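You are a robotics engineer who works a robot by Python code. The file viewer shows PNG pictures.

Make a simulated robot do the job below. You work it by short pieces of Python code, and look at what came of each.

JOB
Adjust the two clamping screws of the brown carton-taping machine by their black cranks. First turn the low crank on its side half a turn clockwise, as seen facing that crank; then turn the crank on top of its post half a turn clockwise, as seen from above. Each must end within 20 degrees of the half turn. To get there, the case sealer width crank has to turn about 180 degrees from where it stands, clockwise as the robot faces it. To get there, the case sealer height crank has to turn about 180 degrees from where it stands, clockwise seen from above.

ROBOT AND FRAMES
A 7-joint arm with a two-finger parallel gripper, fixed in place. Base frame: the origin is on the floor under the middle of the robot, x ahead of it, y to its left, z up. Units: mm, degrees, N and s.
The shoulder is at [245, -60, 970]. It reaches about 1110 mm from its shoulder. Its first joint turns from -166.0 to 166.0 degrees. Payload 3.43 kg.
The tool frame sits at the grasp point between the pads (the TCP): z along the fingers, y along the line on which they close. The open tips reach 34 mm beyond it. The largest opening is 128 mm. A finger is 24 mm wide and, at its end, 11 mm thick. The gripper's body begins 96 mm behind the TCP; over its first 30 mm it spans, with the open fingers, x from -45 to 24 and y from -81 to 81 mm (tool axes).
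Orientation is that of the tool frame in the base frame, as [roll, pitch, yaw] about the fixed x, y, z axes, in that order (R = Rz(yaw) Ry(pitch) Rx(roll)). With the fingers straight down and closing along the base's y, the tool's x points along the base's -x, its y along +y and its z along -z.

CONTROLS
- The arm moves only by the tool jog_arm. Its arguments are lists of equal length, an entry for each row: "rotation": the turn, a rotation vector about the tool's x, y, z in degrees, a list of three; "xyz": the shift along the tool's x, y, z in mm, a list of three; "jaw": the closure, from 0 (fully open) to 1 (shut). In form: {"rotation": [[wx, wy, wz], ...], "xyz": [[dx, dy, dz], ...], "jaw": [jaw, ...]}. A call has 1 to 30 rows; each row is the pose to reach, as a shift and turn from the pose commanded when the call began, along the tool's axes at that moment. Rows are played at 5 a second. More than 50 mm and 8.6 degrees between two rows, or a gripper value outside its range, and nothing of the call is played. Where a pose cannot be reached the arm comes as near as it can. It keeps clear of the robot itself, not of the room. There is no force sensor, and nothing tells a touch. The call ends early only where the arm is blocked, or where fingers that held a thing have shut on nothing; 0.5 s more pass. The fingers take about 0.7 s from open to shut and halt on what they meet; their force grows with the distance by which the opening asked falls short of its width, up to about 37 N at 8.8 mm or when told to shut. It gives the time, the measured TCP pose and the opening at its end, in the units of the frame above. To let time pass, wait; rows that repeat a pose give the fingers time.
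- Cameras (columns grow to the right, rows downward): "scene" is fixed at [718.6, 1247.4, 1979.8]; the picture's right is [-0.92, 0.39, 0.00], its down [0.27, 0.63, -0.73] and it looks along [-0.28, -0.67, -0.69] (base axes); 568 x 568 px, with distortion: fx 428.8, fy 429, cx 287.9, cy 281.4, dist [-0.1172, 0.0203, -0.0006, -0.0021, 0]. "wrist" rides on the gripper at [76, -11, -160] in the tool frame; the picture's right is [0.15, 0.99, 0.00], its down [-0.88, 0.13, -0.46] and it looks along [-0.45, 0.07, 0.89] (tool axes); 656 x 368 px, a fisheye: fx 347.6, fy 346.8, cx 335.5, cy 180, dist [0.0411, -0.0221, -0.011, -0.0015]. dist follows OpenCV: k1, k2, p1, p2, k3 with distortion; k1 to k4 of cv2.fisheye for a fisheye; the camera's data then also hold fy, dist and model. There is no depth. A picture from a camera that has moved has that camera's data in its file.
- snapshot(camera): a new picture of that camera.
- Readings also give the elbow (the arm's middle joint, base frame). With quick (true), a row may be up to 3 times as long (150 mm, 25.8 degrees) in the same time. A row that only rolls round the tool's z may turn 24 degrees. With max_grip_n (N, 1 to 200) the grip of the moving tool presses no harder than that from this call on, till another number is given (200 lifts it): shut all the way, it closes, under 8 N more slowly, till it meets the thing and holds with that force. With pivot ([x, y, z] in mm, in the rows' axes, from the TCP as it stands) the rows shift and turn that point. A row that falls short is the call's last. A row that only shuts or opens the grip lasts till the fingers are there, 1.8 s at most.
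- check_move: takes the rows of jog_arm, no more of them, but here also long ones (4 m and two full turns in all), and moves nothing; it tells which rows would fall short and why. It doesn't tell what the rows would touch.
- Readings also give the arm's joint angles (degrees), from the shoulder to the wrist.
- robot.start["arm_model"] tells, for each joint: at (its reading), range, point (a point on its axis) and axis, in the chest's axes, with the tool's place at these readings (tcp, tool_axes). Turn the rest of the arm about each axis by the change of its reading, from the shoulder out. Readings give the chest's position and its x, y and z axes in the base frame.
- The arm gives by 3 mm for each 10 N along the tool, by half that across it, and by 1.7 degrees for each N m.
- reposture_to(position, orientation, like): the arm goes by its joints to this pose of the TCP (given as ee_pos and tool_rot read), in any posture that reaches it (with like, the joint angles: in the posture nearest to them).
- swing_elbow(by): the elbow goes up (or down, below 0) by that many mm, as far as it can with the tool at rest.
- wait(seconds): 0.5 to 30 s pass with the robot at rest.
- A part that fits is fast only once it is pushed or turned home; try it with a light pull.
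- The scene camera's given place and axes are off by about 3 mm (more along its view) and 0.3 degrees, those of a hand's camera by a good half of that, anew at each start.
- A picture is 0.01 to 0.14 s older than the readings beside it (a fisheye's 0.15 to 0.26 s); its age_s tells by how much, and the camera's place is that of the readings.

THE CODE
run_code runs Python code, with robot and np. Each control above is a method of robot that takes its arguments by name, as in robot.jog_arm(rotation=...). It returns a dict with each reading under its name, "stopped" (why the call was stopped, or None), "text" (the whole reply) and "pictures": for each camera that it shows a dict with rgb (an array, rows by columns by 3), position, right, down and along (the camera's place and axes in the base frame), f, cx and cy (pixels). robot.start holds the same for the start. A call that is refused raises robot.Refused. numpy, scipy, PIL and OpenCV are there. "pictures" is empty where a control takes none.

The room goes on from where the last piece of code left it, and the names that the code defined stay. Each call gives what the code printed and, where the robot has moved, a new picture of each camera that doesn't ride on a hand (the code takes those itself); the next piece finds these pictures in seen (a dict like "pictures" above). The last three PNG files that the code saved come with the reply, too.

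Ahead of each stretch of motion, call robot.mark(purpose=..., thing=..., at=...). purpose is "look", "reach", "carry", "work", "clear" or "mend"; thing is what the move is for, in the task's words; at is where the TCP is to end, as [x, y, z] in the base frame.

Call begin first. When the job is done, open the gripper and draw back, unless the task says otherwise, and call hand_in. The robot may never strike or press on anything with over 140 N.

Request:
begin()

```text
The code runs in /workdir/runs/start0.
t: 0.0
ee_pos: [714.1, -51.0, 1246.7]
tool_rot: [179.9, -0.2, -180.0]
width: 127.9
joint angles: [-5.0, 1.1, -3.5, 83.0, 2.1, 95.1, -0.5]
elbow: [294.6, -57.7, 1425.5]
chest position: [257.7, 0.7, 965.8]
chest axes: [[0.9999, 0.0, -0.0137], [0.0, 1.0, 0.0], [0.0137, 0.0, 0.9999]]
at 0 s; pictures: scene
```

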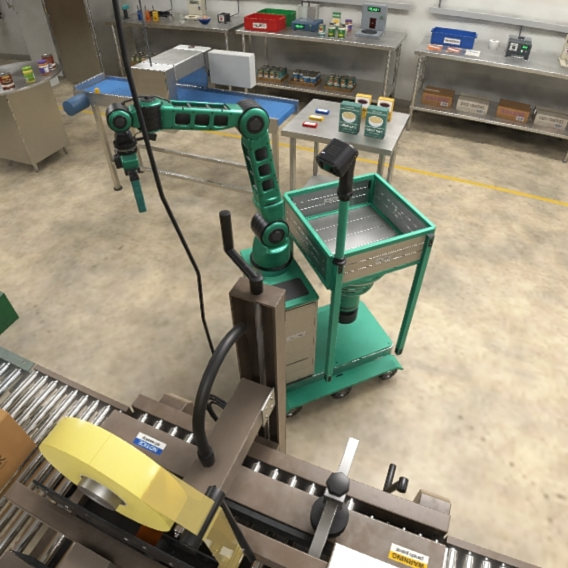

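```python
from PIL import Image
import cv2
s=robot.start
print({k:v for k,v in s.items() if k not in('pictures',)})
a=robot.snapshot(camera='scene'); b=robot.snapshot(camera='wrist')
for r in (a,b):
    for k,p in r['pictures'].items():
        print(k,{kk:vv for kk,vv in p.items() if kk!='rgb'})
S0=a['pictures']['scene']; W0=b['pictures']['wrist']
Image.fromarray(S0['rgb']).resize((1420,1420),Image.LANCZOS).save('s0.png')
Image.fromarray(W0['rgb']).resize((1312,736),Image.LANCZOS).save('w0.png')
```

```text
{'stopped': None, 'text': 't: 0.0\nee_pos: [714.1, -51.0, 1246.7]\ntool_rot: [179.9, -0.2, -180.0]\nwidth: 127.9\njoint angles: [-5.0, 1.1, -3.5, 83.0, 2.1, 95.1, -0.5]\nelbow: [294.6, -57.7, 1425.5]\nchest position: [257.7, 0.7, 965.8]\nchest axes: [[0.9999, 0.0, -0.0137], [0.0, 1.0, 0.0], [0.0137, 0.0, 0.9999]]', 't': 0.0, 'ee_pos': [714.1, -51.0, 1246.7], 'tool_rot': [179.9, -0.2, -180.0], 'width': 127.9, 'joint angles': [-5.0, 1.1, -3.5, 83.0, 2.1, 95.1, -0.5], 'elbow': [294.6, -57.7, 1425.5], 'chest position': [257.7, 0.7, 965.8], 'chest axes': [[0.9999, 0.0, -0.0137], [0.0, 1.0, 0.0], [0.0137, 0.0, 0.9999]], 'arm_model': {'at': [-5.0, 1.11, -3.47, 83.05, 2.06, 95.11, -0.52], 'range': [[-164.0, 164.0], [-84.0, 118.0], [-147.0, 147.0], [2.0, 147.0], [-84.0, 84.0], [-115.0, 115.0], [-172.0, 172.0]], 'point': [[-11.3, -60.0, -146.5], [-13.3, -60.0, 3.5], [-12.6, -59.8, 140.2], [30.6, -58.1, 459.0], [341.5, -49.7, 536.8], [427.2, -50.5, 546.8], [429.1, -50.3, 476.8]], 'axis': [[0.0137, 0.0, -0.9999], [-0.0872, 0.9962, -0.0012], [0.0056, 0.0017, 1.0], [-0.0267, 0.9996, -0.0016], [0.1154, 0.0015, -0.9933], [0.009, 1.0, 0.0026], [0.0265, 0.0024, -0.9996]], 'slides': [False, False, False, False, False, False, False], 'tcp': [433.9, -49.9, 295.9], 'tool_axes': [[-0.9996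, 0.0, -0.0265], [-0.0001, 1.0, 0.0024], [0.0265, 0.0024, -0.9996]]}}
scene {'position': array([ 718.6, 1247.4, 1979.8]), 'right': array([-0.9214,  0.3885,  0.    ]), 'down': array([ 0.2665,  0.632 , -0.7277]), 'along': array([-0.2828, -0.6705, -0.6859]), 'f': 428.8, 'cx': 287.9, 'cy': 281.4, 'fy': 429.0, 'dist': array([-0.1172,  0.0203, -0.0006, -0.0021,  0.    ]), 'model': 'radial', 'age_s': 0.055}
wrist {'position': array([ 636.5,  -62.3, 1406.6]), 'right': array([-0.1473,  0.9891,  0.0026]), 'down': array([0.881 , 0.1301, 0.4549]), 'along': array([ 0.4496,  0.0694, -0.8905]), 'f': 347.6, 'cx': 335.5, 'cy': 180.0, 'fy': 346.8, 'dist': array([ 0.0411, -0.0221, -0.011 , -0.0015]), 'model': 'fisheye', 'age_s': 0.169}
at 0 s; pictures: s0.png, w0.png
```

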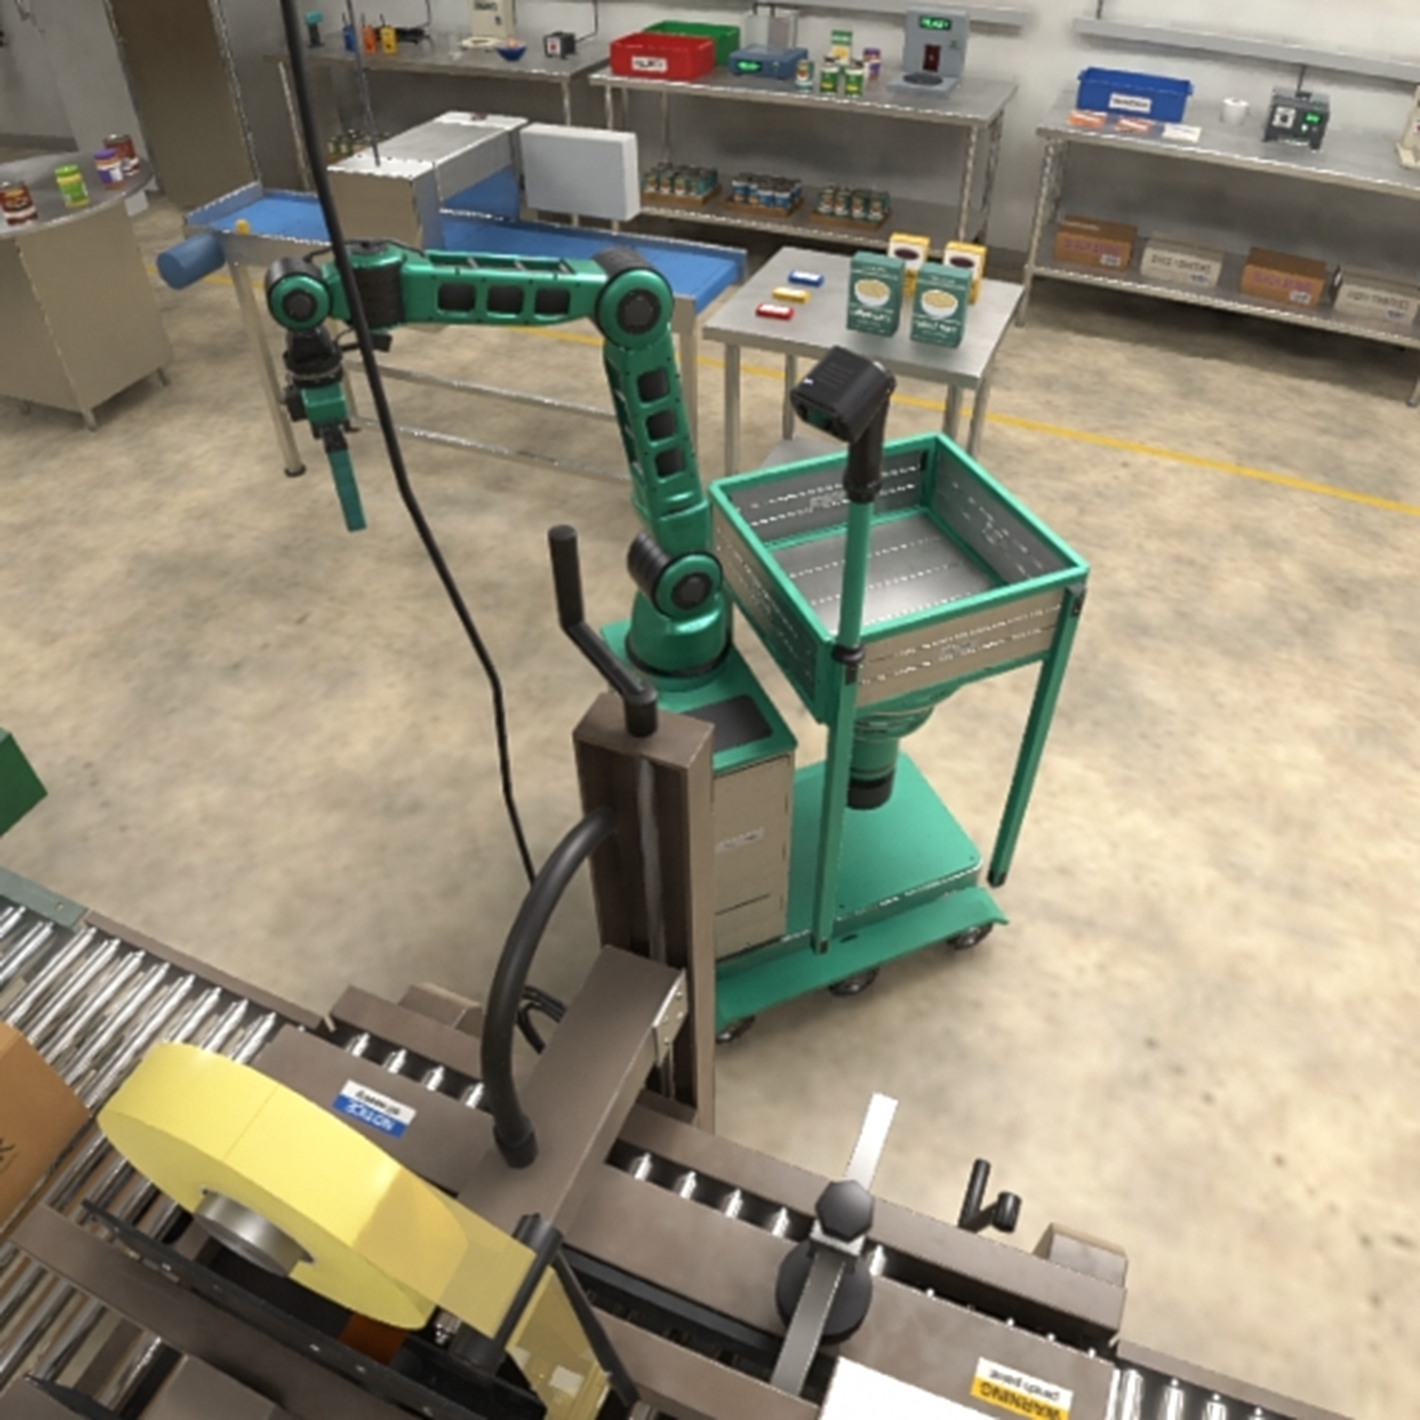

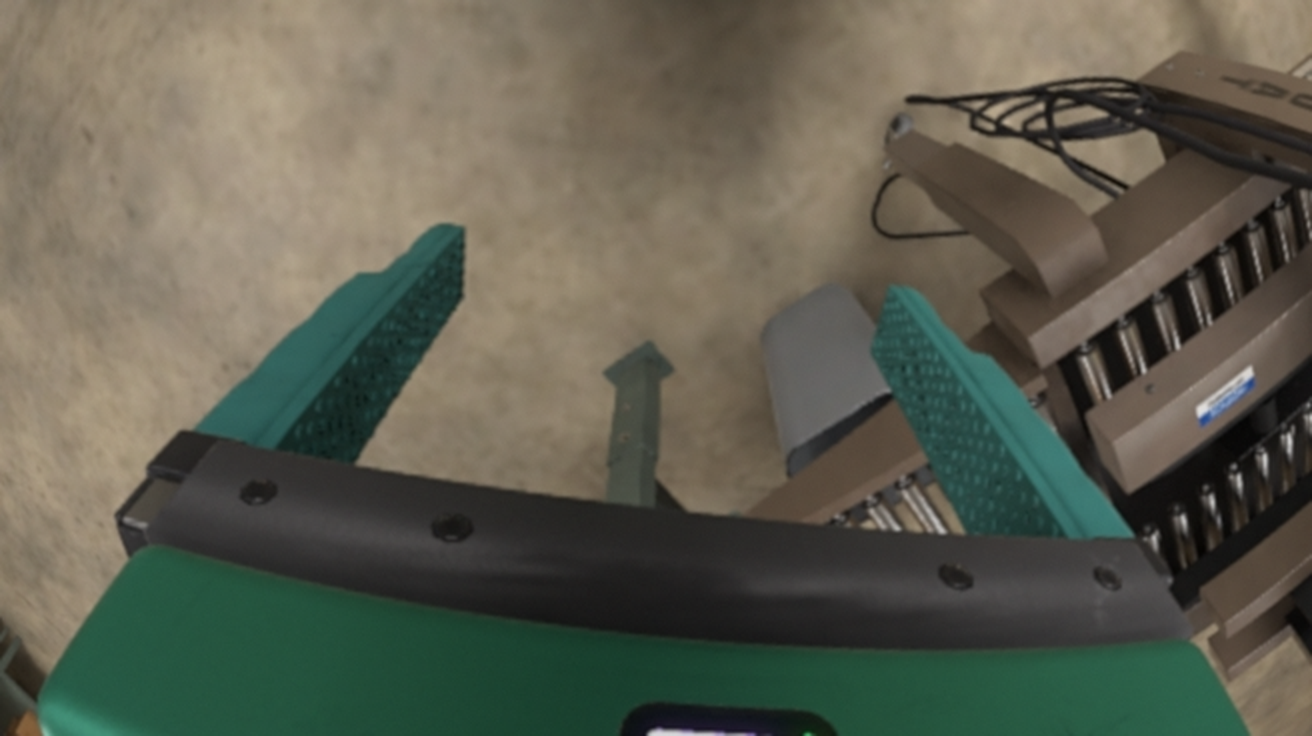

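```python
from scipy.spatial.transform import Rotation as Rot
from scipy.optimize import least_squares
np.set_printoptions(precision=2,suppress=True,linewidth=150)
def Kmat(p): return np.array([[p['f'],0,p['cx']],[0,p.get('fy',p['f']),p['cy']],[0,0,1.]])
def Rc(p): return np.array([p['right'],p['down'],p['along']],float)
def ray(p,uv):
    uv=np.array(uv,float).reshape(-1,1,2)
    if p['model']=='fisheye': n=cv2.fisheye.undistortPoints(uv,Kmat(p),np.array(p['dist'],float))
    else: n=cv2.undistortPointsIter(uv,Kmat(p),np.array(p['dist'],float),None,None,(3,100,1e-9))
    n=n.reshape(-1,2); d=np.c_[n,np.ones(len(n))]@Rc(p)
    d/=np.linalg.norm(d,axis=1)[:,None]
    return d[0] if len(d)==1 else d
def proj(p,X):
    X=np.array(X,float).reshape(-1,3); c=(X-np.array(p['position']))@Rc(p).T
    if p['model']=='fisheye':
        r=np.hypot(c[:,0],c[:,1]); th=np.arctan2(r,c[:,2]); k=p['dist']
        td=th*(1+k[0]*th**2+k[1]*th**4+k[2]*th**6+k[3]*th**8)
        uv=np.c_[p['f']*td*c[:,0]/r+p['cx'],p['fy']*td*c[:,1]/r+p['cy']]
    else:
        uv=cv2.projectPoints(c,np.zeros(3),np.zeros(3),Kmat(p),np.array(p['dist'],float))[0].reshape(-1,2)
    return uv[0] if len(uv)==1 else uv
def atz(p,uv,z):
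    d=ray(p,uv); o=np.array(p['position']); return o+d*(z-o[2])/d[2]
def tri(obs):
    A=np.zeros((3,3));b=np.zeros(3)
    for p,uv in obs:
        d=ray(p,uv);M=np.eye(3)-np.outer(d,d);A+=M;b+=M@np.array(p['position'])
    X=np.linalg.solve(A,b)
    return X,[proj(p,X)-np.array(uv) for p,uv in obs]
from PIL import ImageDraw
def crop(p,box,sc,name,pts=None,gamma=1.0,step=10):
    im=p['rgb']
    if gamma!=1: im=(255*(im/255.)**gamma).astype(np.uint8)
    im=Image.fromarray(im).crop(box); im=im.resize((im.width*sc,im.height*sc),Image.BICUBIC)
    d=ImageDraw.Draw(im)
    for x in range((box[0]//step+1)*step,box[2],step):
        X=(x-box[0]+.5)*sc; d.line([X,0,X,8],fill='red'); d.text((X+2,8),str(x),fill='red')
    for y in range((box[1]//step+1)*step,box[3],step):
        Y=(y-box[1]+.5)*sc; d.line([0,Y,8,Y],fill='red'); d.text((10,Y-5),str(y),fill='red')
    if pts is not None:
        for u,v in np.array(pts).reshape(-1,2):
            X=(u-box[0]+.5)*sc;Y=(v-box[1]+.5)*sc; d.ellipse([X-2,Y-2,X+2,Y+2],fill='cyan')
    im.save(name)
crop(S0,(360,440,460,520),12,'c1.png',gamma=.6)
crop(S0,(200,195,300,325),9,'c2.png',gamma=.6)
crop(S0,(0,330,300,568),5,'c3.png',gamma=.8,step=20)
for z in (500,600,700,800): print(z,atz(S0,(403,484),z),atz(S0,(392,466),z))
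for z in (1200,1300,1400,1500): print(z,atz(S0,(256,283),z),atz(S0,(225,213),z))
```

```text
500 [137.53 890.06 500.  ] [138.24 818.73 500.  ]
600 [176.79 914.2  600.  ] [177.46 847.7  600.  ]
700 [216.06 938.35 700.  ] [216.68 876.67 700.  ]
800 [255.33 962.5  800.  ] [255.9  905.64 800.  ]
1200 [ 477.12  458.05 1200.  ] [ 458.67  112.05 1200.  ]
1300 [ 508.08  559.28 1300.  ] [ 492.    257.65 1300.  ]
1400 [ 539.05  660.5  1400.  ] [ 525.34  403.24 1400.  ]
1500 [ 570.02  761.73 1500.  ] [ 558.67  548.84 1500.  ]
at 0 s; pictures: c1.png, c2.png, c3.png
```

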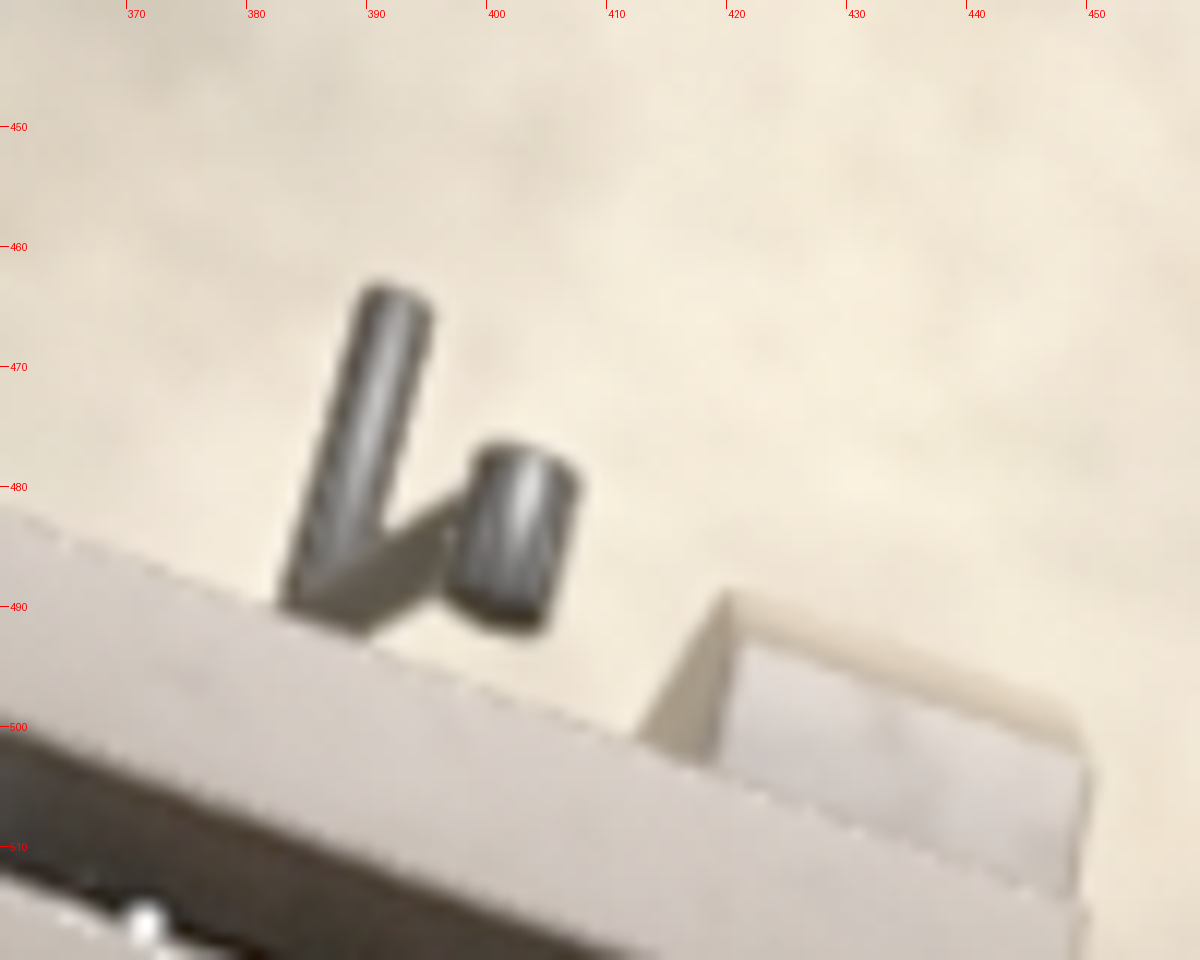

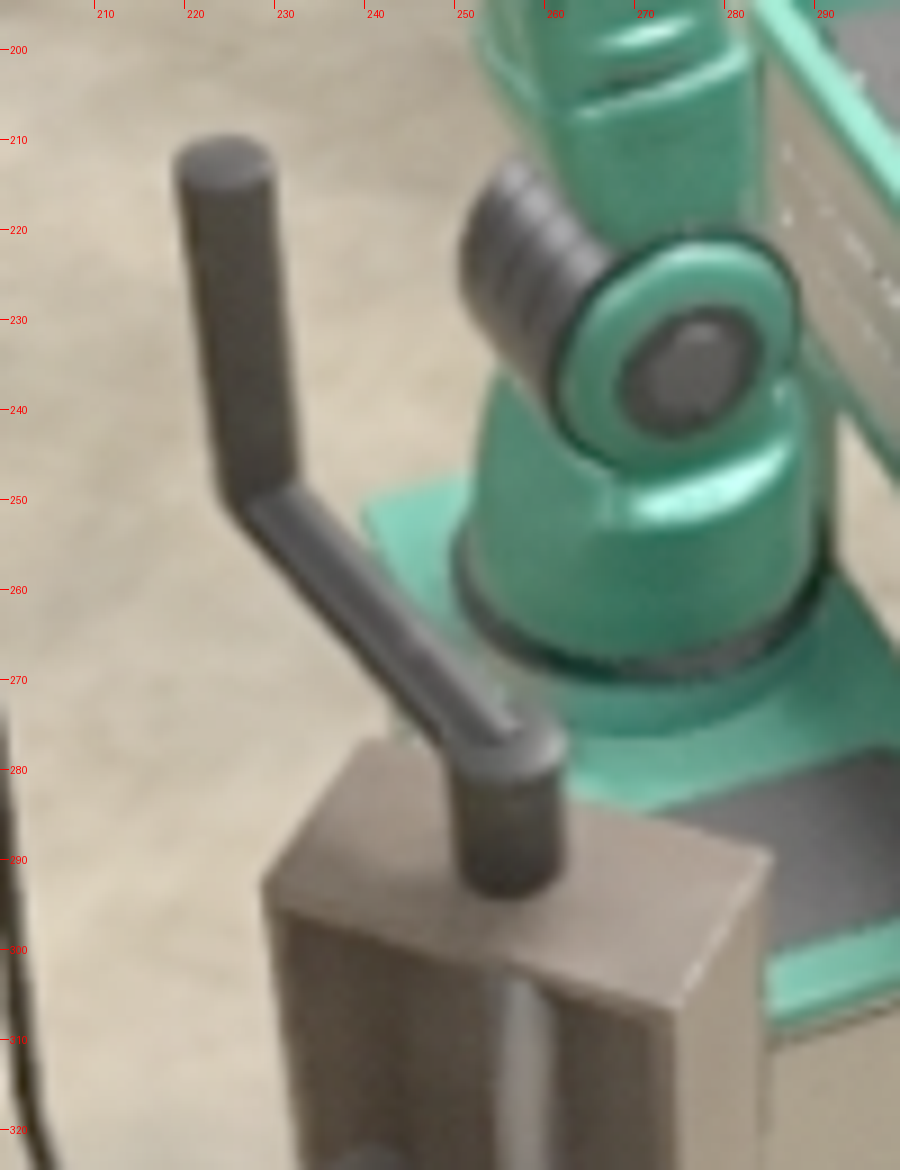

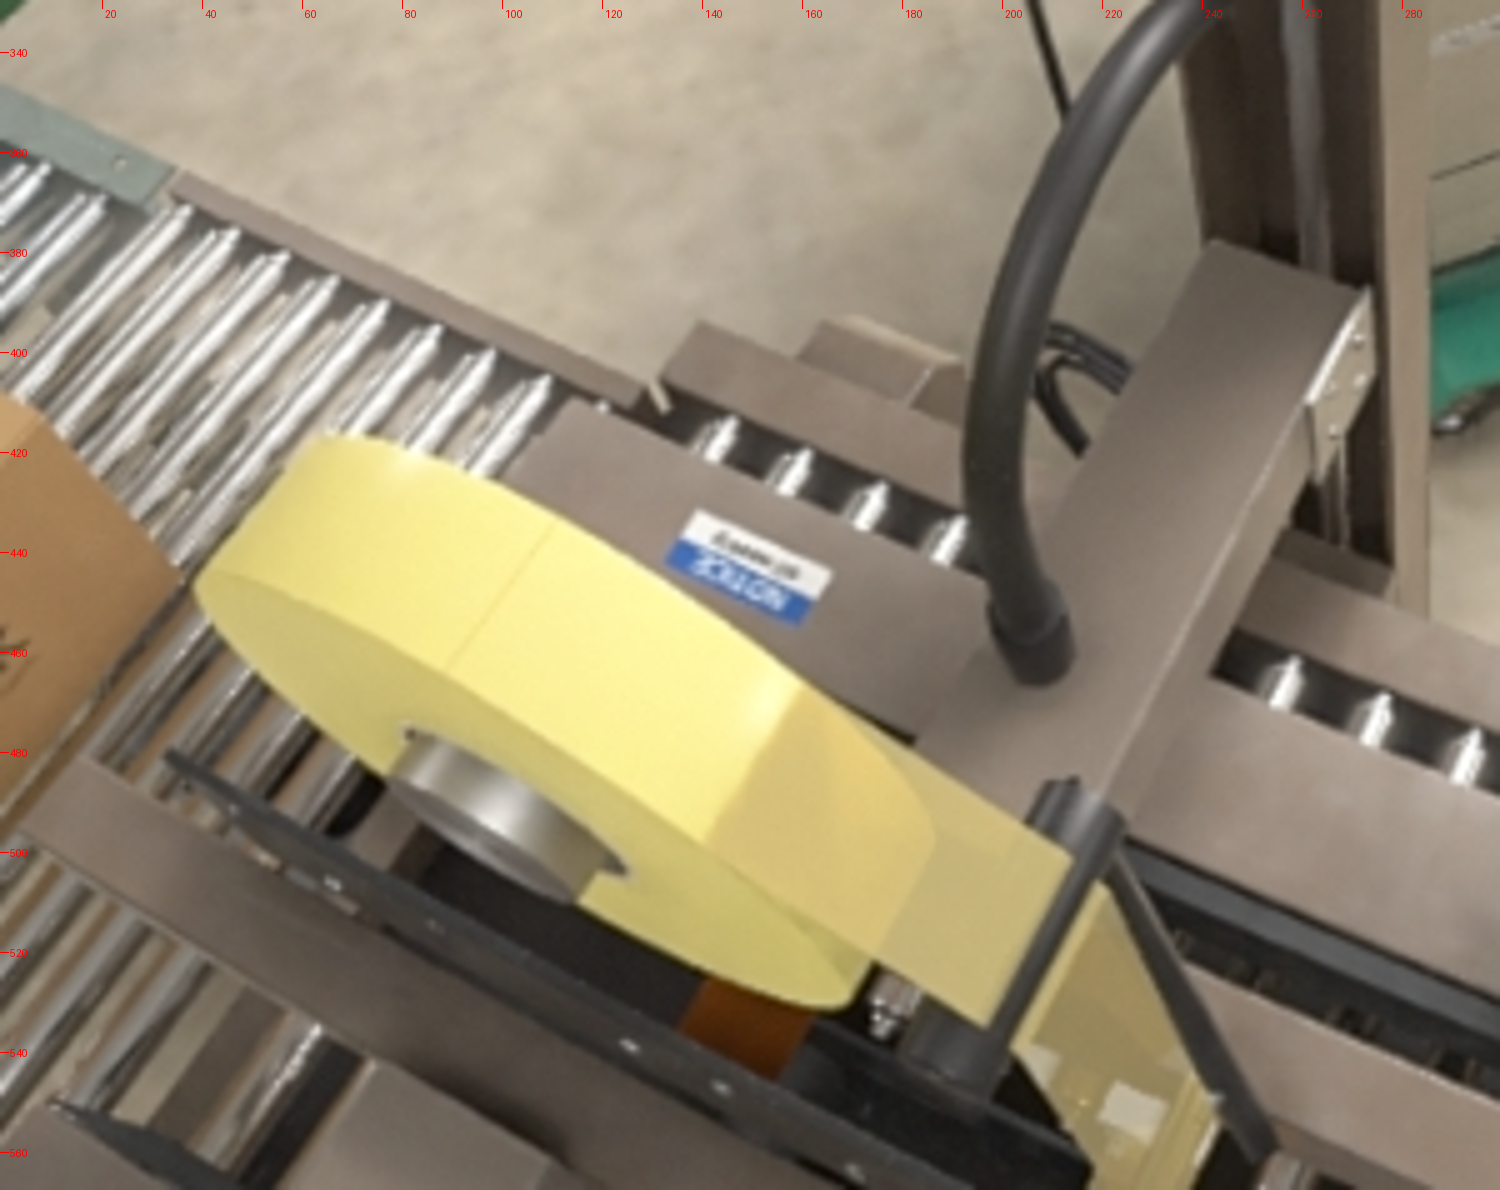

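```python
crop(W0,(420,10,656,280),5,'c1.png',gamma=.7,step=20)
crop(S0,(90,0,300,460),3,'c2.png',gamma=.7,step=20)
crop(S0,(260,400,568,568),5,'c3.png',gamma=.8,step=20)
```

```text
at 0 s; pictures: c1.png, c2.png, c3.png
```

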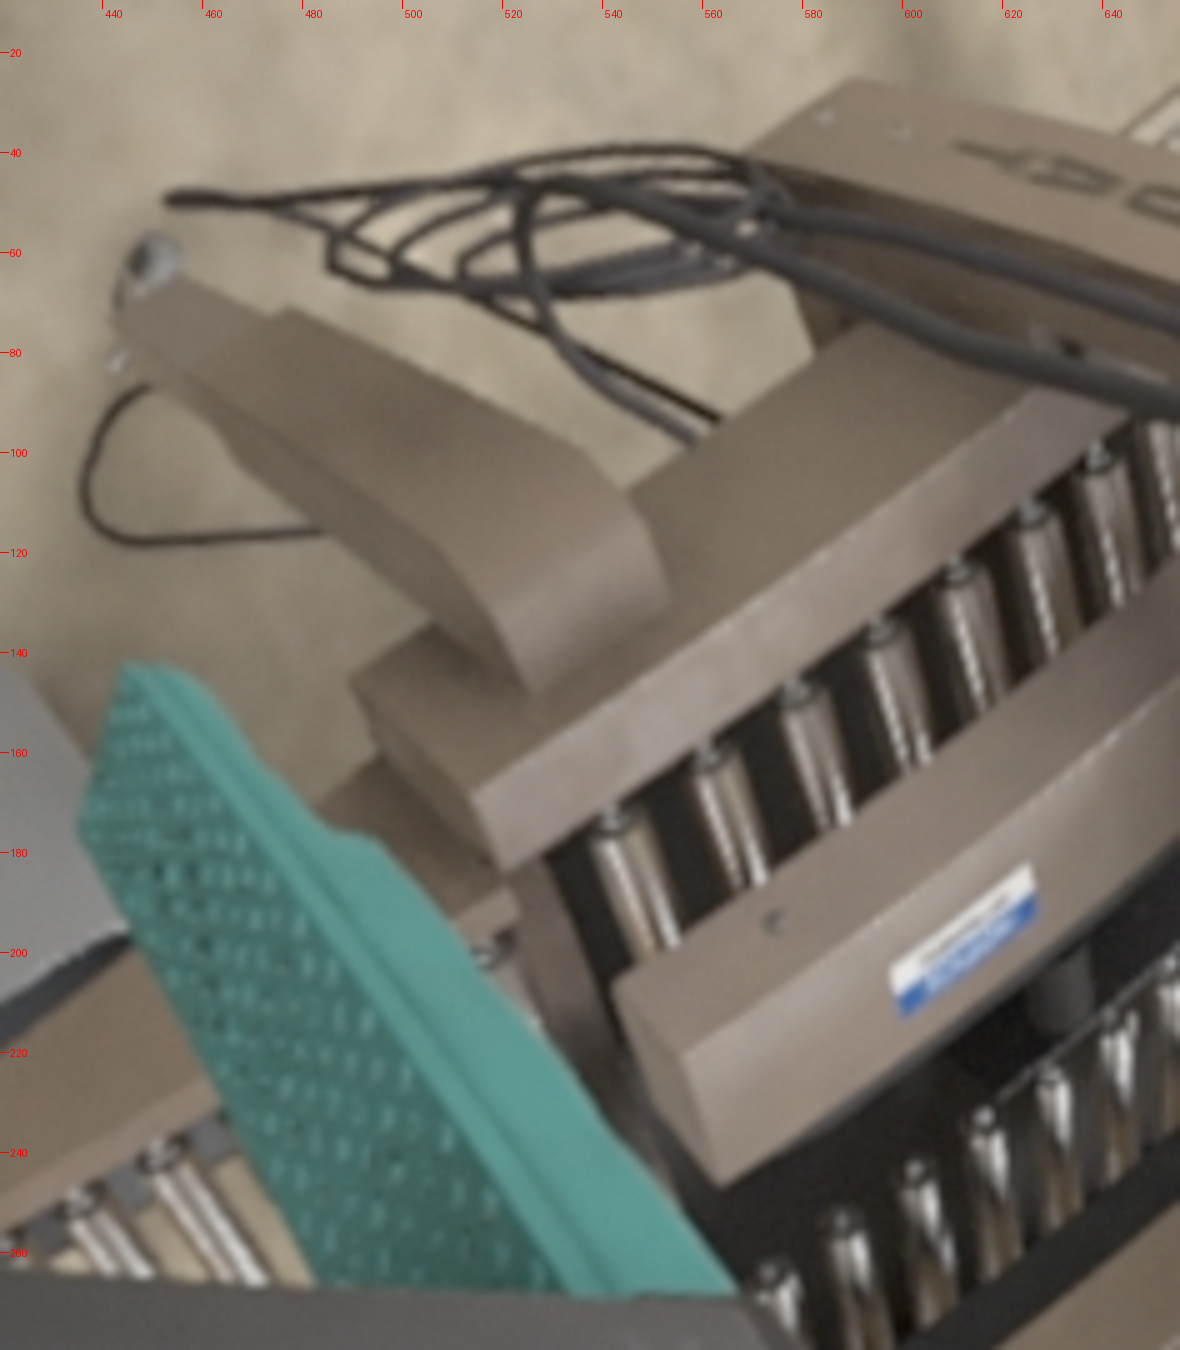

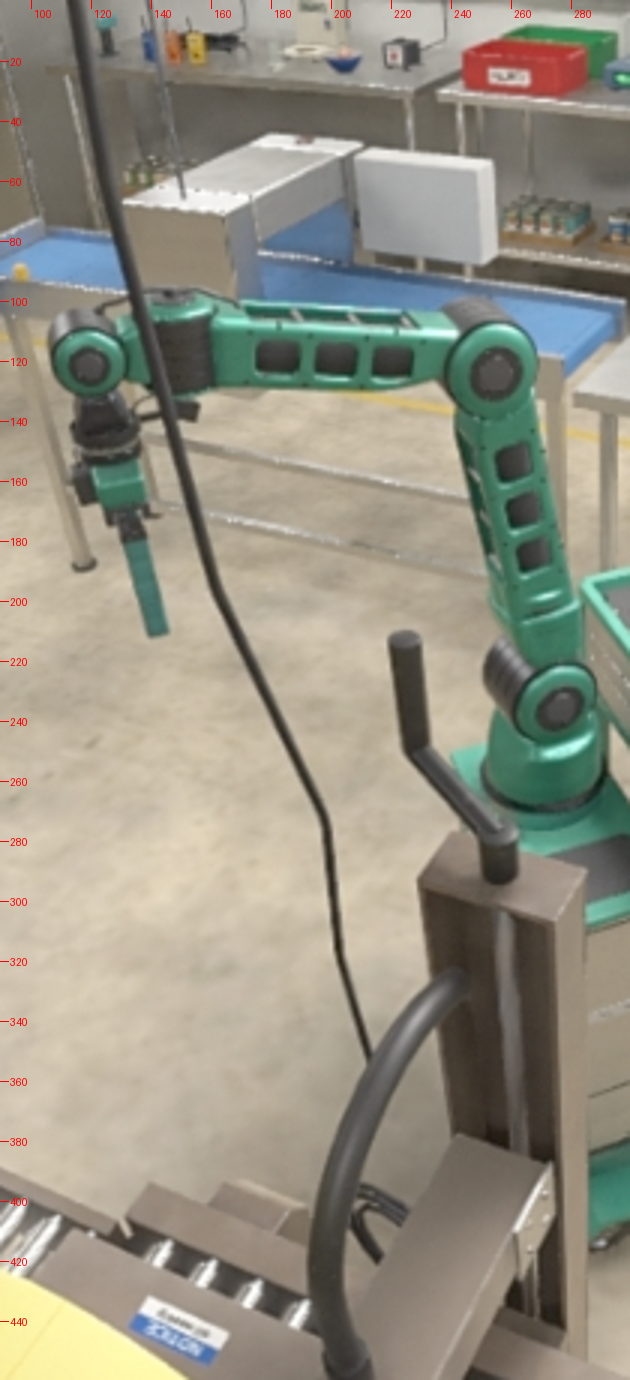

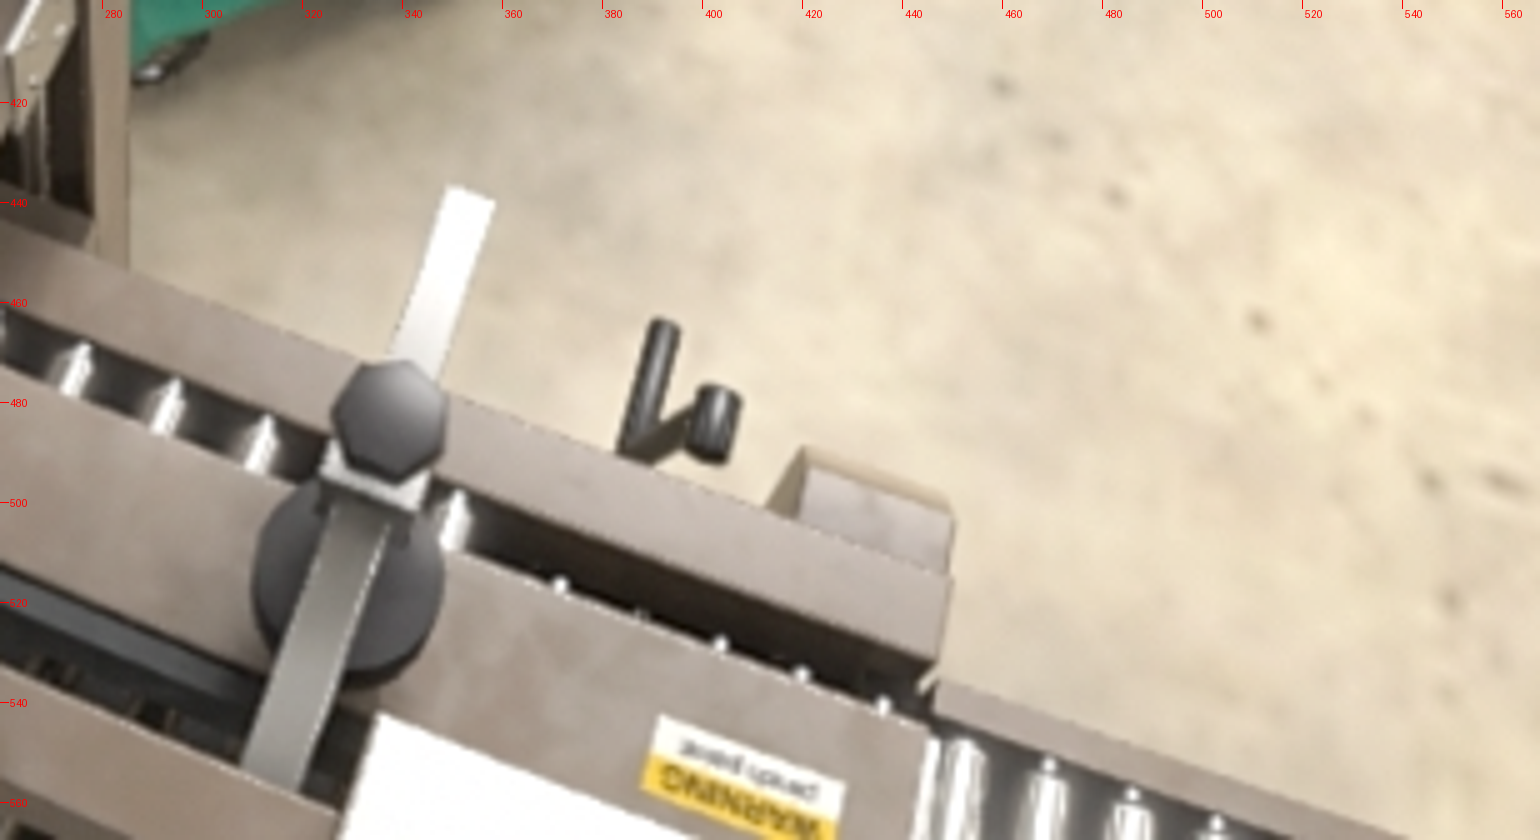

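```python
prs=[((597.5,203.5),(139,431.5)),((625,182.5),(166,444)),((599.5,213),(132.5,442)),((627,194),(159.5,454.5)),((514,168.5),(140.5,393.5)),((520,184),(131.5,404)),((555.5,220),(113,409.5)),((527,148.5),(159,401))]
for w,s_ in prs: print(tri([(W0,w),(S0,s_)]))
```

```text
(array([883.25, 565.76, 867.9 ]), [array([-0.24,  0.69]), array([ 0.62, -0.02])])
(array([820.32, 630.17, 866.97]), [array([-0.12,  0.38]), array([ 0.36, -0.04])])
(array([906.49, 590.1 , 866.29]), [array([-0.18,  0.53]), array([ 0.5 , -0.01])])
(array([844.65, 654.67, 869.05]), [array([ 0.1, -0.2]), array([-0.18,  0.04])])
(array([871.94, 370.91, 770.69]), [array([ 0.07, -0.08]), array([-0.04,  0.01])])
(array([905.73, 400.86, 772.41]), [array([ 0.06, -0.04]), array([-0.02,  0.01])])
(array([942.09, 465.3 , 863.77]), [array([-0.67,  1.86]), array([1.54, 0.06])])
(array([825.33, 403.51, 745.45]), [array([ 0.51, -1.28]), array([-0.95,  0.1 ])])
at 0 s; pictures: none, as the robot has not moved
```

```python
E=np.array([atz(S0,uv,771) for uv in [(140.5,393.5),(286,453.5),(360,482),(412.5,501),(450,514.5),(446.5,531.5)]])
print(E)
d=E[4]-E[0]; d/=np.linalg.norm(d); print(d,np.degrees(np.arctan2(d[1],d[0])))
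# machine frame: U = to the right as seen by the robot, N = into machine, Z
Z=np.array([0,0,1.]); U=-d; N=np.cross(Z,U); O=E[0]*[1,1,0]
print(U,N)
def toM(X): X=np.array(X)-O; return np.array([X@U,X@N,X[...,2]]).T
def frM(m): m=np.array(m,float); return O+m@np.array([U,N,Z])
print(toM(E)); print('shoulder',toM([245,-60,970]),'tcp',toM(s['ee_pos']))
for z in (600,650,700,750):
    print(z,[toM(atz(S0,uv,z)) for uv in [(400.5,490),(403.3,478),(386,491),(392.6,465)]])
print('post')
for z in (1200,1250,1280,1300,1350):
    print(z,[toM(atz(S0,uv,z)) for uv in [(228.5,293),(274.5,306.5),(285,289.5),(240,276.5),(256,290.5)]])
print('bar')
for z in (900,1000,1100,1200): print(z,toM(atz(S0,(353.5,438),z)))
print('post bottom in wrist')
for uv in [(590,25.5),(568,40),(582,80)]:
    for z in (600,650,700): print(uv,toM(atz(W0,uv,z)))
```

```text
[[ 871.65  371.22  771.  ]
 [ 509.83  739.33  771.  ]
 [ 351.96  900.2   771.  ]
 [ 245.65 1007.11  771.  ]
 [ 172.4  1082.14  771.  ]
 [ 207.34 1114.47  771.  ]]
[-0.7   0.71  0.  ] 134.5253502670639
[ 0.7  -0.71 -0.  ] [ 0.71  0.7  -0.  ]
[[   0.      0.    771.  ]
 [-516.16    0.18  771.  ]
 [-741.55    0.43  771.  ]
 [-892.32   -0.39  771.  ]
 [-997.18   -0.    771.  ]
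 [-995.72   47.57  771.  ]]
shoulder [-131.99 -749.14  970.  ] tcp [ 190.54 -408.39 1246.7 ]
600 [array([-871.26,  -92.69,  600.  ]), array([-870.81, -134.4 ,  600.  ]), array([-828.55,  -73.01,  600.  ]), array([-827.53, -164.87,  600.  ])]
650 [array([-866.21,  -71.03,  650.  ]), array([-865.78, -111.22,  650.  ]), array([-825.05,  -52.05,  650.  ]), array([-824.07, -140.58,  650.  ])]
700 [array([-861.16,  -49.36,  700.  ]), array([-860.75,  -88.04,  700.  ]), array([-821.55,  -31.1 ,  700.  ]), array([-820.61, -116.3 ,  700.  ])]
750 [array([-856.12,  -27.69,  750.  ]), array([-855.72,  -64.86,  750.  ]), array([-818.05,  -10.14,  750.  ]), array([-817.14,  -92.02,  750.  ])]
post
1200 [array([-289.24, -159.22, 1200.  ]), array([-418.21, -161.28, 1200.  ]), array([-418.81, -227.25, 1200.  ]), array([-287.84, -226.71, 1200.  ]), array([-350.83, -194.9 , 1200.  ])]
1250 [array([-317.62, -116.61, 1250.  ]), array([-438.33, -118.54, 1250.  ]), array([-438.89, -180.28, 1250.  ]), array([-316.32, -179.77, 1250.  ]), array([-375.27, -150.01, 1250.  ])]
1280 [array([-334.66,  -91.05, 1280.  ]), array([-450.4 ,  -92.89, 1280.  ]), array([-450.94, -152.1 , 1280.  ]), array([-333.41, -151.61, 1280.  ]), array([-389.93, -123.07, 1280.  ])]
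1300 [array([-346.01,  -74.  , 1300.  ]), array([-458.45,  -75.8 , 1300.  ]), array([-458.97, -133.31, 1300.  ]), array([-344.8 , -132.84, 1300.  ]), array([-399.71, -105.11, 1300.  ])]
1350 [array([-374.4,  -31.4, 1350. ]), array([-478.57,  -33.06, 1350.  ]), array([-479.05,  -86.34, 1350.  ]), array([-373.28,  -85.9 , 1350.  ]), array([-424.15,  -60.22, 1350.  ])]
bar
900 [-690.1   -54.49  900.  ]
1000 [-693.98   -2.65 1000.  ]
1100 [-697.86   49.19 1100.  ]
1200 [-701.74  101.03 1200.  ]
post bottom in wrist
(590, 25.5) [-429.4  -112.19  600.  ]
(590, 25.5) [-393.84 -134.47  650.  ]
(590, 25.5) [-358.29 -156.75  700.  ]
(568, 40) [-339.26 -112.21  600.  ]
(568, 40) [-309.29 -134.49  650.  ]
(568, 40) [-279.32 -156.77  700.  ]
(582, 80) [-336.1    10.46  600.  ]
(582, 80) [-306.33  -19.43  650.  ]
(582, 80) [-276.55  -49.31  700.  ]
at 0 s; pictures: none, as the robot has not moved
```

```python
AM=s['arm_model']; CP=np.array(s['chest position']); CA=np.array(s['chest axes']).T
q0=np.array(AM['at']); RNG=np.array(AM['range']); PT=np.array(AM['point']); AX=np.array(AM['axis']); AX/=np.linalg.norm(AX,axis=1)[:,None]
def fk(q,full=False):
    R=np.eye(3);t=np.zeros(3);pts=[]
    for i in range(7):
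        pts.append(CP+CA@(R@PT[i]+t))
        Ri=cv2.Rodrigues(AX[i]*np.radians(q[i]-q0[i]))[0]
        t=R@(PT[i]-Ri@PT[i])+t; R=R@Ri
    p=CP+CA@(R@np.array(AM['tcp'])+t); Rt=CA@R@np.array(AM['tool_axes']).T
    return (p,Rt,np.array(pts)) if full else (p,Rt)
print(fk(q0,True))
def ik(p,R,qs,w=0.02):
    def f(q):
        a,b=fk(q); return np.r_[a-p,300*Rot.from_matrix(b@R.T).as_rotvec(),w*(q-qs)]
    r=least_squares(f,np.clip(qs,RNG[:,0]+.1,RNG[:,1]-.1),bounds=(RNG[:,0],RNG[:,1]))
    return r.x,np.linalg.norm(r.fun[:6])
def Rof(r): return Rot.from_euler('xyz',r['tool_rot'],degrees=True).as_matrix()
# mast
for z in (200,250,300): print('mast base',atz(S0,(328,378),z))
for z in (1200,1300,1350,1400): print('mast head',atz(S0,(346,160),z),atz(S0,(317,160),z))
for z in (900,1000,1050,1100): print('bin corner',atz(S0,(332,257),z),atz(S0,(286,195),z))
r=robot.check_move(rotation=[[0,0,0]],xyz=[[0,10,0]],jaw=[0]); print(r)
```

```text
(array([ 695.61,  -49.2 , 1255.73]), array([[-1.  , -0.  ,  0.01],
       [ 0.  ,  1.  ,  0.  ],
       [-0.01,  0.  , -1.  ]]), array([[ 244.39,  -59.3 ,  819.47],
       [ 244.45,  -59.3 ,  969.48],
       [ 247.02,  -59.1 , 1106.16],
       [ 294.59,  -57.4 , 1424.33],
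       [ 606.52,  -49.  , 1497.87],
       [ 692.35,  -49.8 , 1506.69],
       [ 693.29,  -49.6 , 1436.67]]))
mast base [ 71.83 221.82 200.  ]
mast base [ 90.   250.63 250.  ]
mast base [108.17 279.45 300.  ]
mast head [ -74.41  -55.83 1200.  ] [  29.62  -97.66 1200.  ]
mast head [  27.28  111.29 1300.  ] [ 117.98   74.82 1300.  ]
mast head [  78.13  194.86 1350.  ] [ 162.15  161.07 1350.  ]
mast head [ 128.97  278.42 1400.  ] [ 206.33  247.31 1400.  ]
bin corner [ 60.16 130.68 900.  ] [  51.74 -356.25  900.  ]
bin corner [ 121.14  234.1  1000.  ] [ 113.5  -207.74 1000.  ]
bin corner [ 151.63  285.81 1050.  ] [ 144.38 -133.48 1050.  ]
bin corner [ 182.12  337.52 1100.  ] [ 175.26  -59.22 1100.  ]
{'stopped': None, 'text': 'every row is in reach', 'every row is in reach': '', 'pictures': {}}
at 0 s; pictures: scene
```

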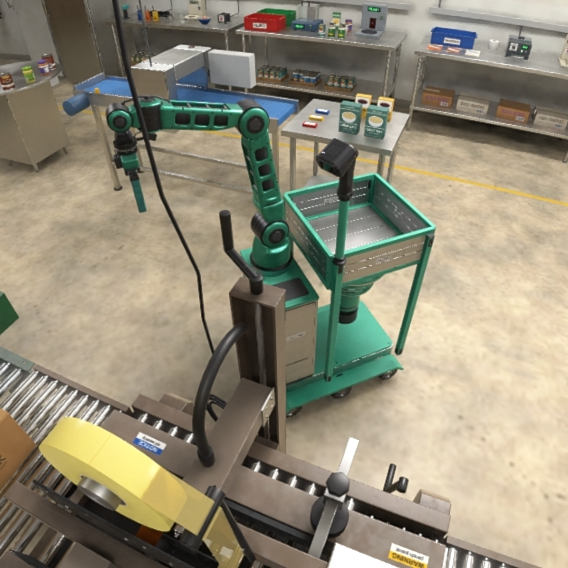

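```python
R0=Rof(s); p0=np.array(s['ee_pos'])
def fing(p,R,w=128): return np.array([p+R@np.array([x,y,34]) for x in(-12,12) for y in(-w/2,w/2)])
pm,Rm,pts=fk(q0,True)
crop(S0,(95,90,185,225),9,'c1.png',pts=np.r_[proj(S0,fing(p0,R0)),proj(S0,pts)])
crop(S0,(95,90,185,225),9,'c2.png',pts=np.r_[proj(S0,fing(pm,Rm))])
crop(W0,(0,0,656,368),2,'c3.png',pts=proj(W0,fing(p0,R0)),step=50)
print(a['text']);print(R0,Rm)
```

```text
taken
[[-1.  0. -0.]
 [-0.  1.  0.]
 [ 0.  0. -1.]] [[-1.   -0.    0.01]
 [ 0.    1.    0.  ]
 [-0.01  0.   -1.  ]]
at 0 s; pictures: c1.png, c2.png, c3.png
```

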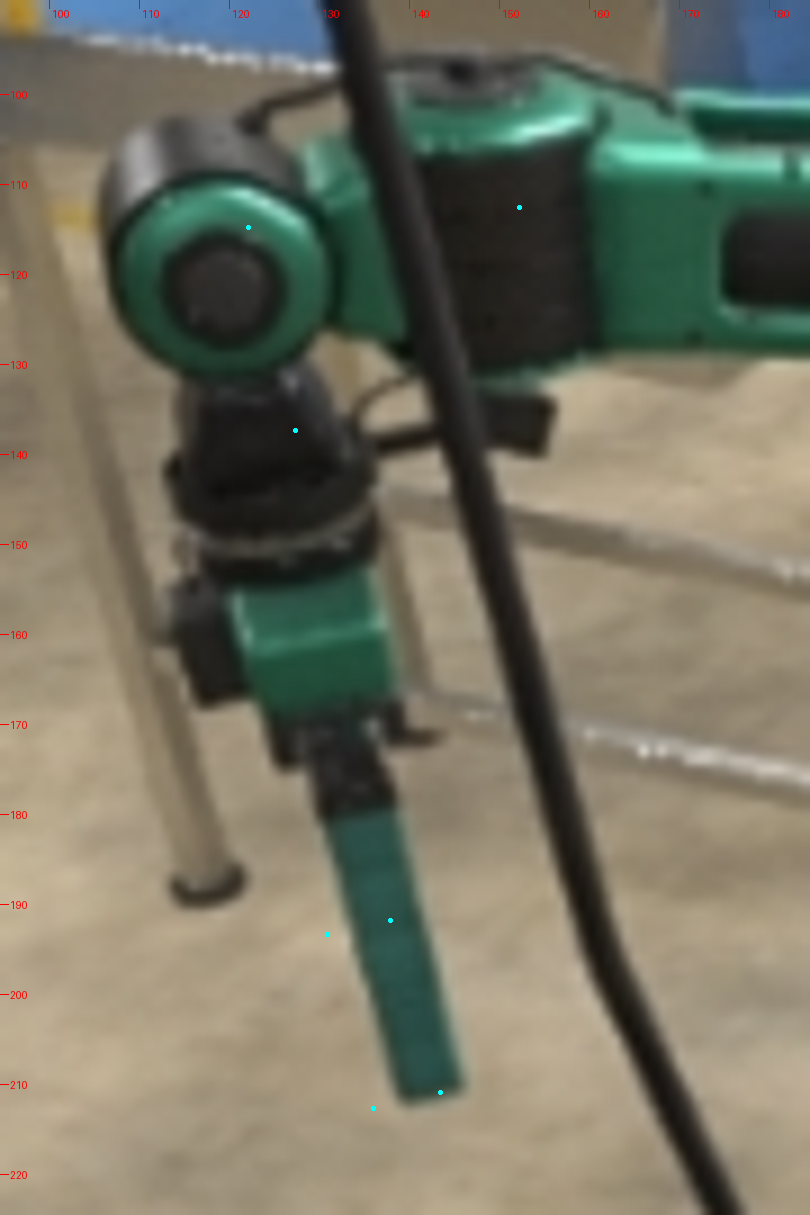

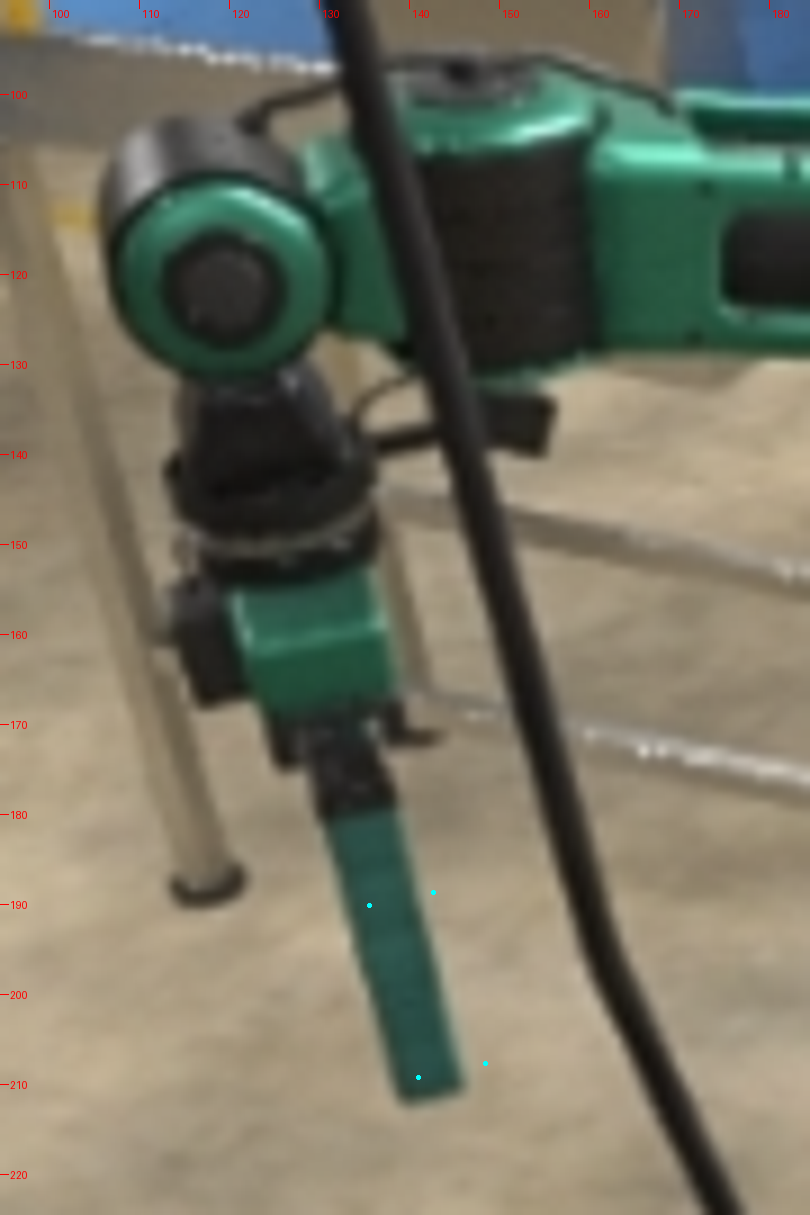

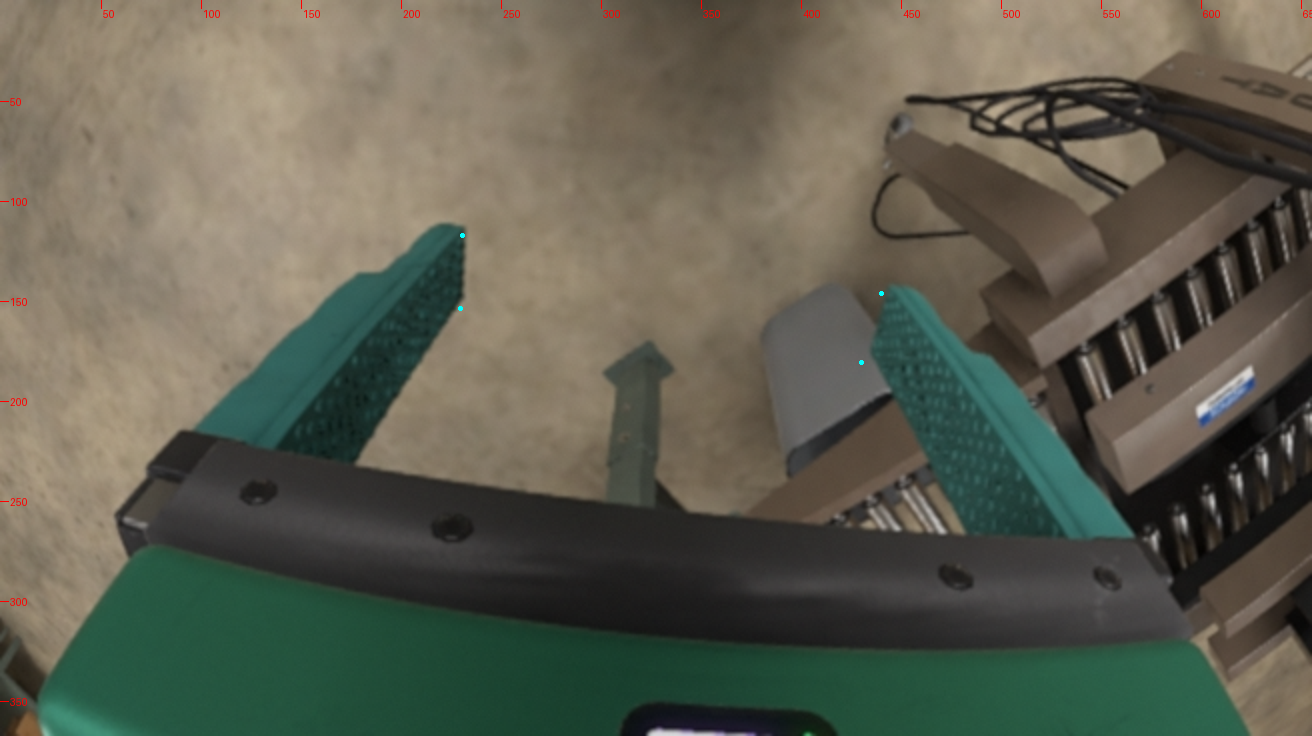

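```python
cab=np.array([(115,0),(127,65),(145,130),(162,197),(198,272),(203,320),(213,352),(225,385)],float)
cs=np.concatenate([np.linspace(cab[i],cab[i+1],40) for i in range(len(cab)-1)])
for w in [(655,90),(615,78),(570,58),(530,46),(655,73),(610,58)]:
    res=[(np.linalg.norm(tri([(W0,w),(S0,c)])[1]),tuple(c)) for c in cs]
    e,c=min(res); X=tri([(W0,w),(S0,c)])[0]; print(w,round(e,1),np.array(c),X,toM(X))
for c in cab:
    d=ray(S0,c);o=S0['position']
    print(c,[toM(o+d*((n-(o-O)@N)/(d@N))) for n in(-100,-150,-200)])
```

```text
(655, 90) 0.1 [200.69 297.85] [ 613.02  340.98 1087.79] [-159.8  -205.59 1087.79]
(615, 78) 0.0 [225. 385.] [611.81 495.81 849.22] [-271.03  -97.89  849.22]
(570, 58) 0.0 [217.62 364.69] [608.2  389.54 816.89] [-197.8  -174.97  816.89]
(530, 46) 0.1 [166.62 206.62] [ 629.26   44.56 1228.71] [  62.92 -401.87 1228.71]
(655, 73) 0.1 [198. 272.] [ 598.6   277.32 1131.6 ] [-124.53 -260.51 1131.6 ]
(610, 58) 0.0 [199.41 285.54] [ 600.57  262.9  1063.85] [-112.87 -269.21 1063.85]
[115.   0.] [array([-182.92, -100.  , 1868.93]), array([-137.57, -150.  , 1859.77]), array([ -92.21, -200.  , 1850.61])]
[127.  65.] [array([-179.61, -100.  , 1766.14]), array([-133.98, -150.  , 1748.49]), array([ -88.35, -200.  , 1730.84])]
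[145. 130.] [array([-189.  , -100.  , 1647.69]), array([-144.14, -150.  , 1620.25]), array([ -99.29, -200.  , 1592.82])]
[162. 197.] [array([-194.88, -100.  , 1500.94]), array([-150.52, -150.  , 1461.39]), array([-106.15, -200.  , 1421.83])]
[198. 272.] [array([-251.8 , -100.  , 1309.34]), array([-212.13, -150.  , 1253.96]), array([-172.47, -200.  , 1198.58])]
[203. 320.] [array([-237.67, -100.  , 1134.18]), array([-196.83, -150.  , 1064.33]), array([-156.  , -200.  ,  994.48])]
[213. 352.] [array([-249.37, -100.  , 1002.35]), array([-209.51, -150.  ,  921.61]), array([-169.64, -200.  ,  840.87])]
[225. 385.] [array([-269.52, -100.  ,  845.36]), array([-231.32, -150.  ,  751.65]), array([-193.11, -200.  ,  657.94])]
at 0 s; pictures: none, as the robot has not moved
```

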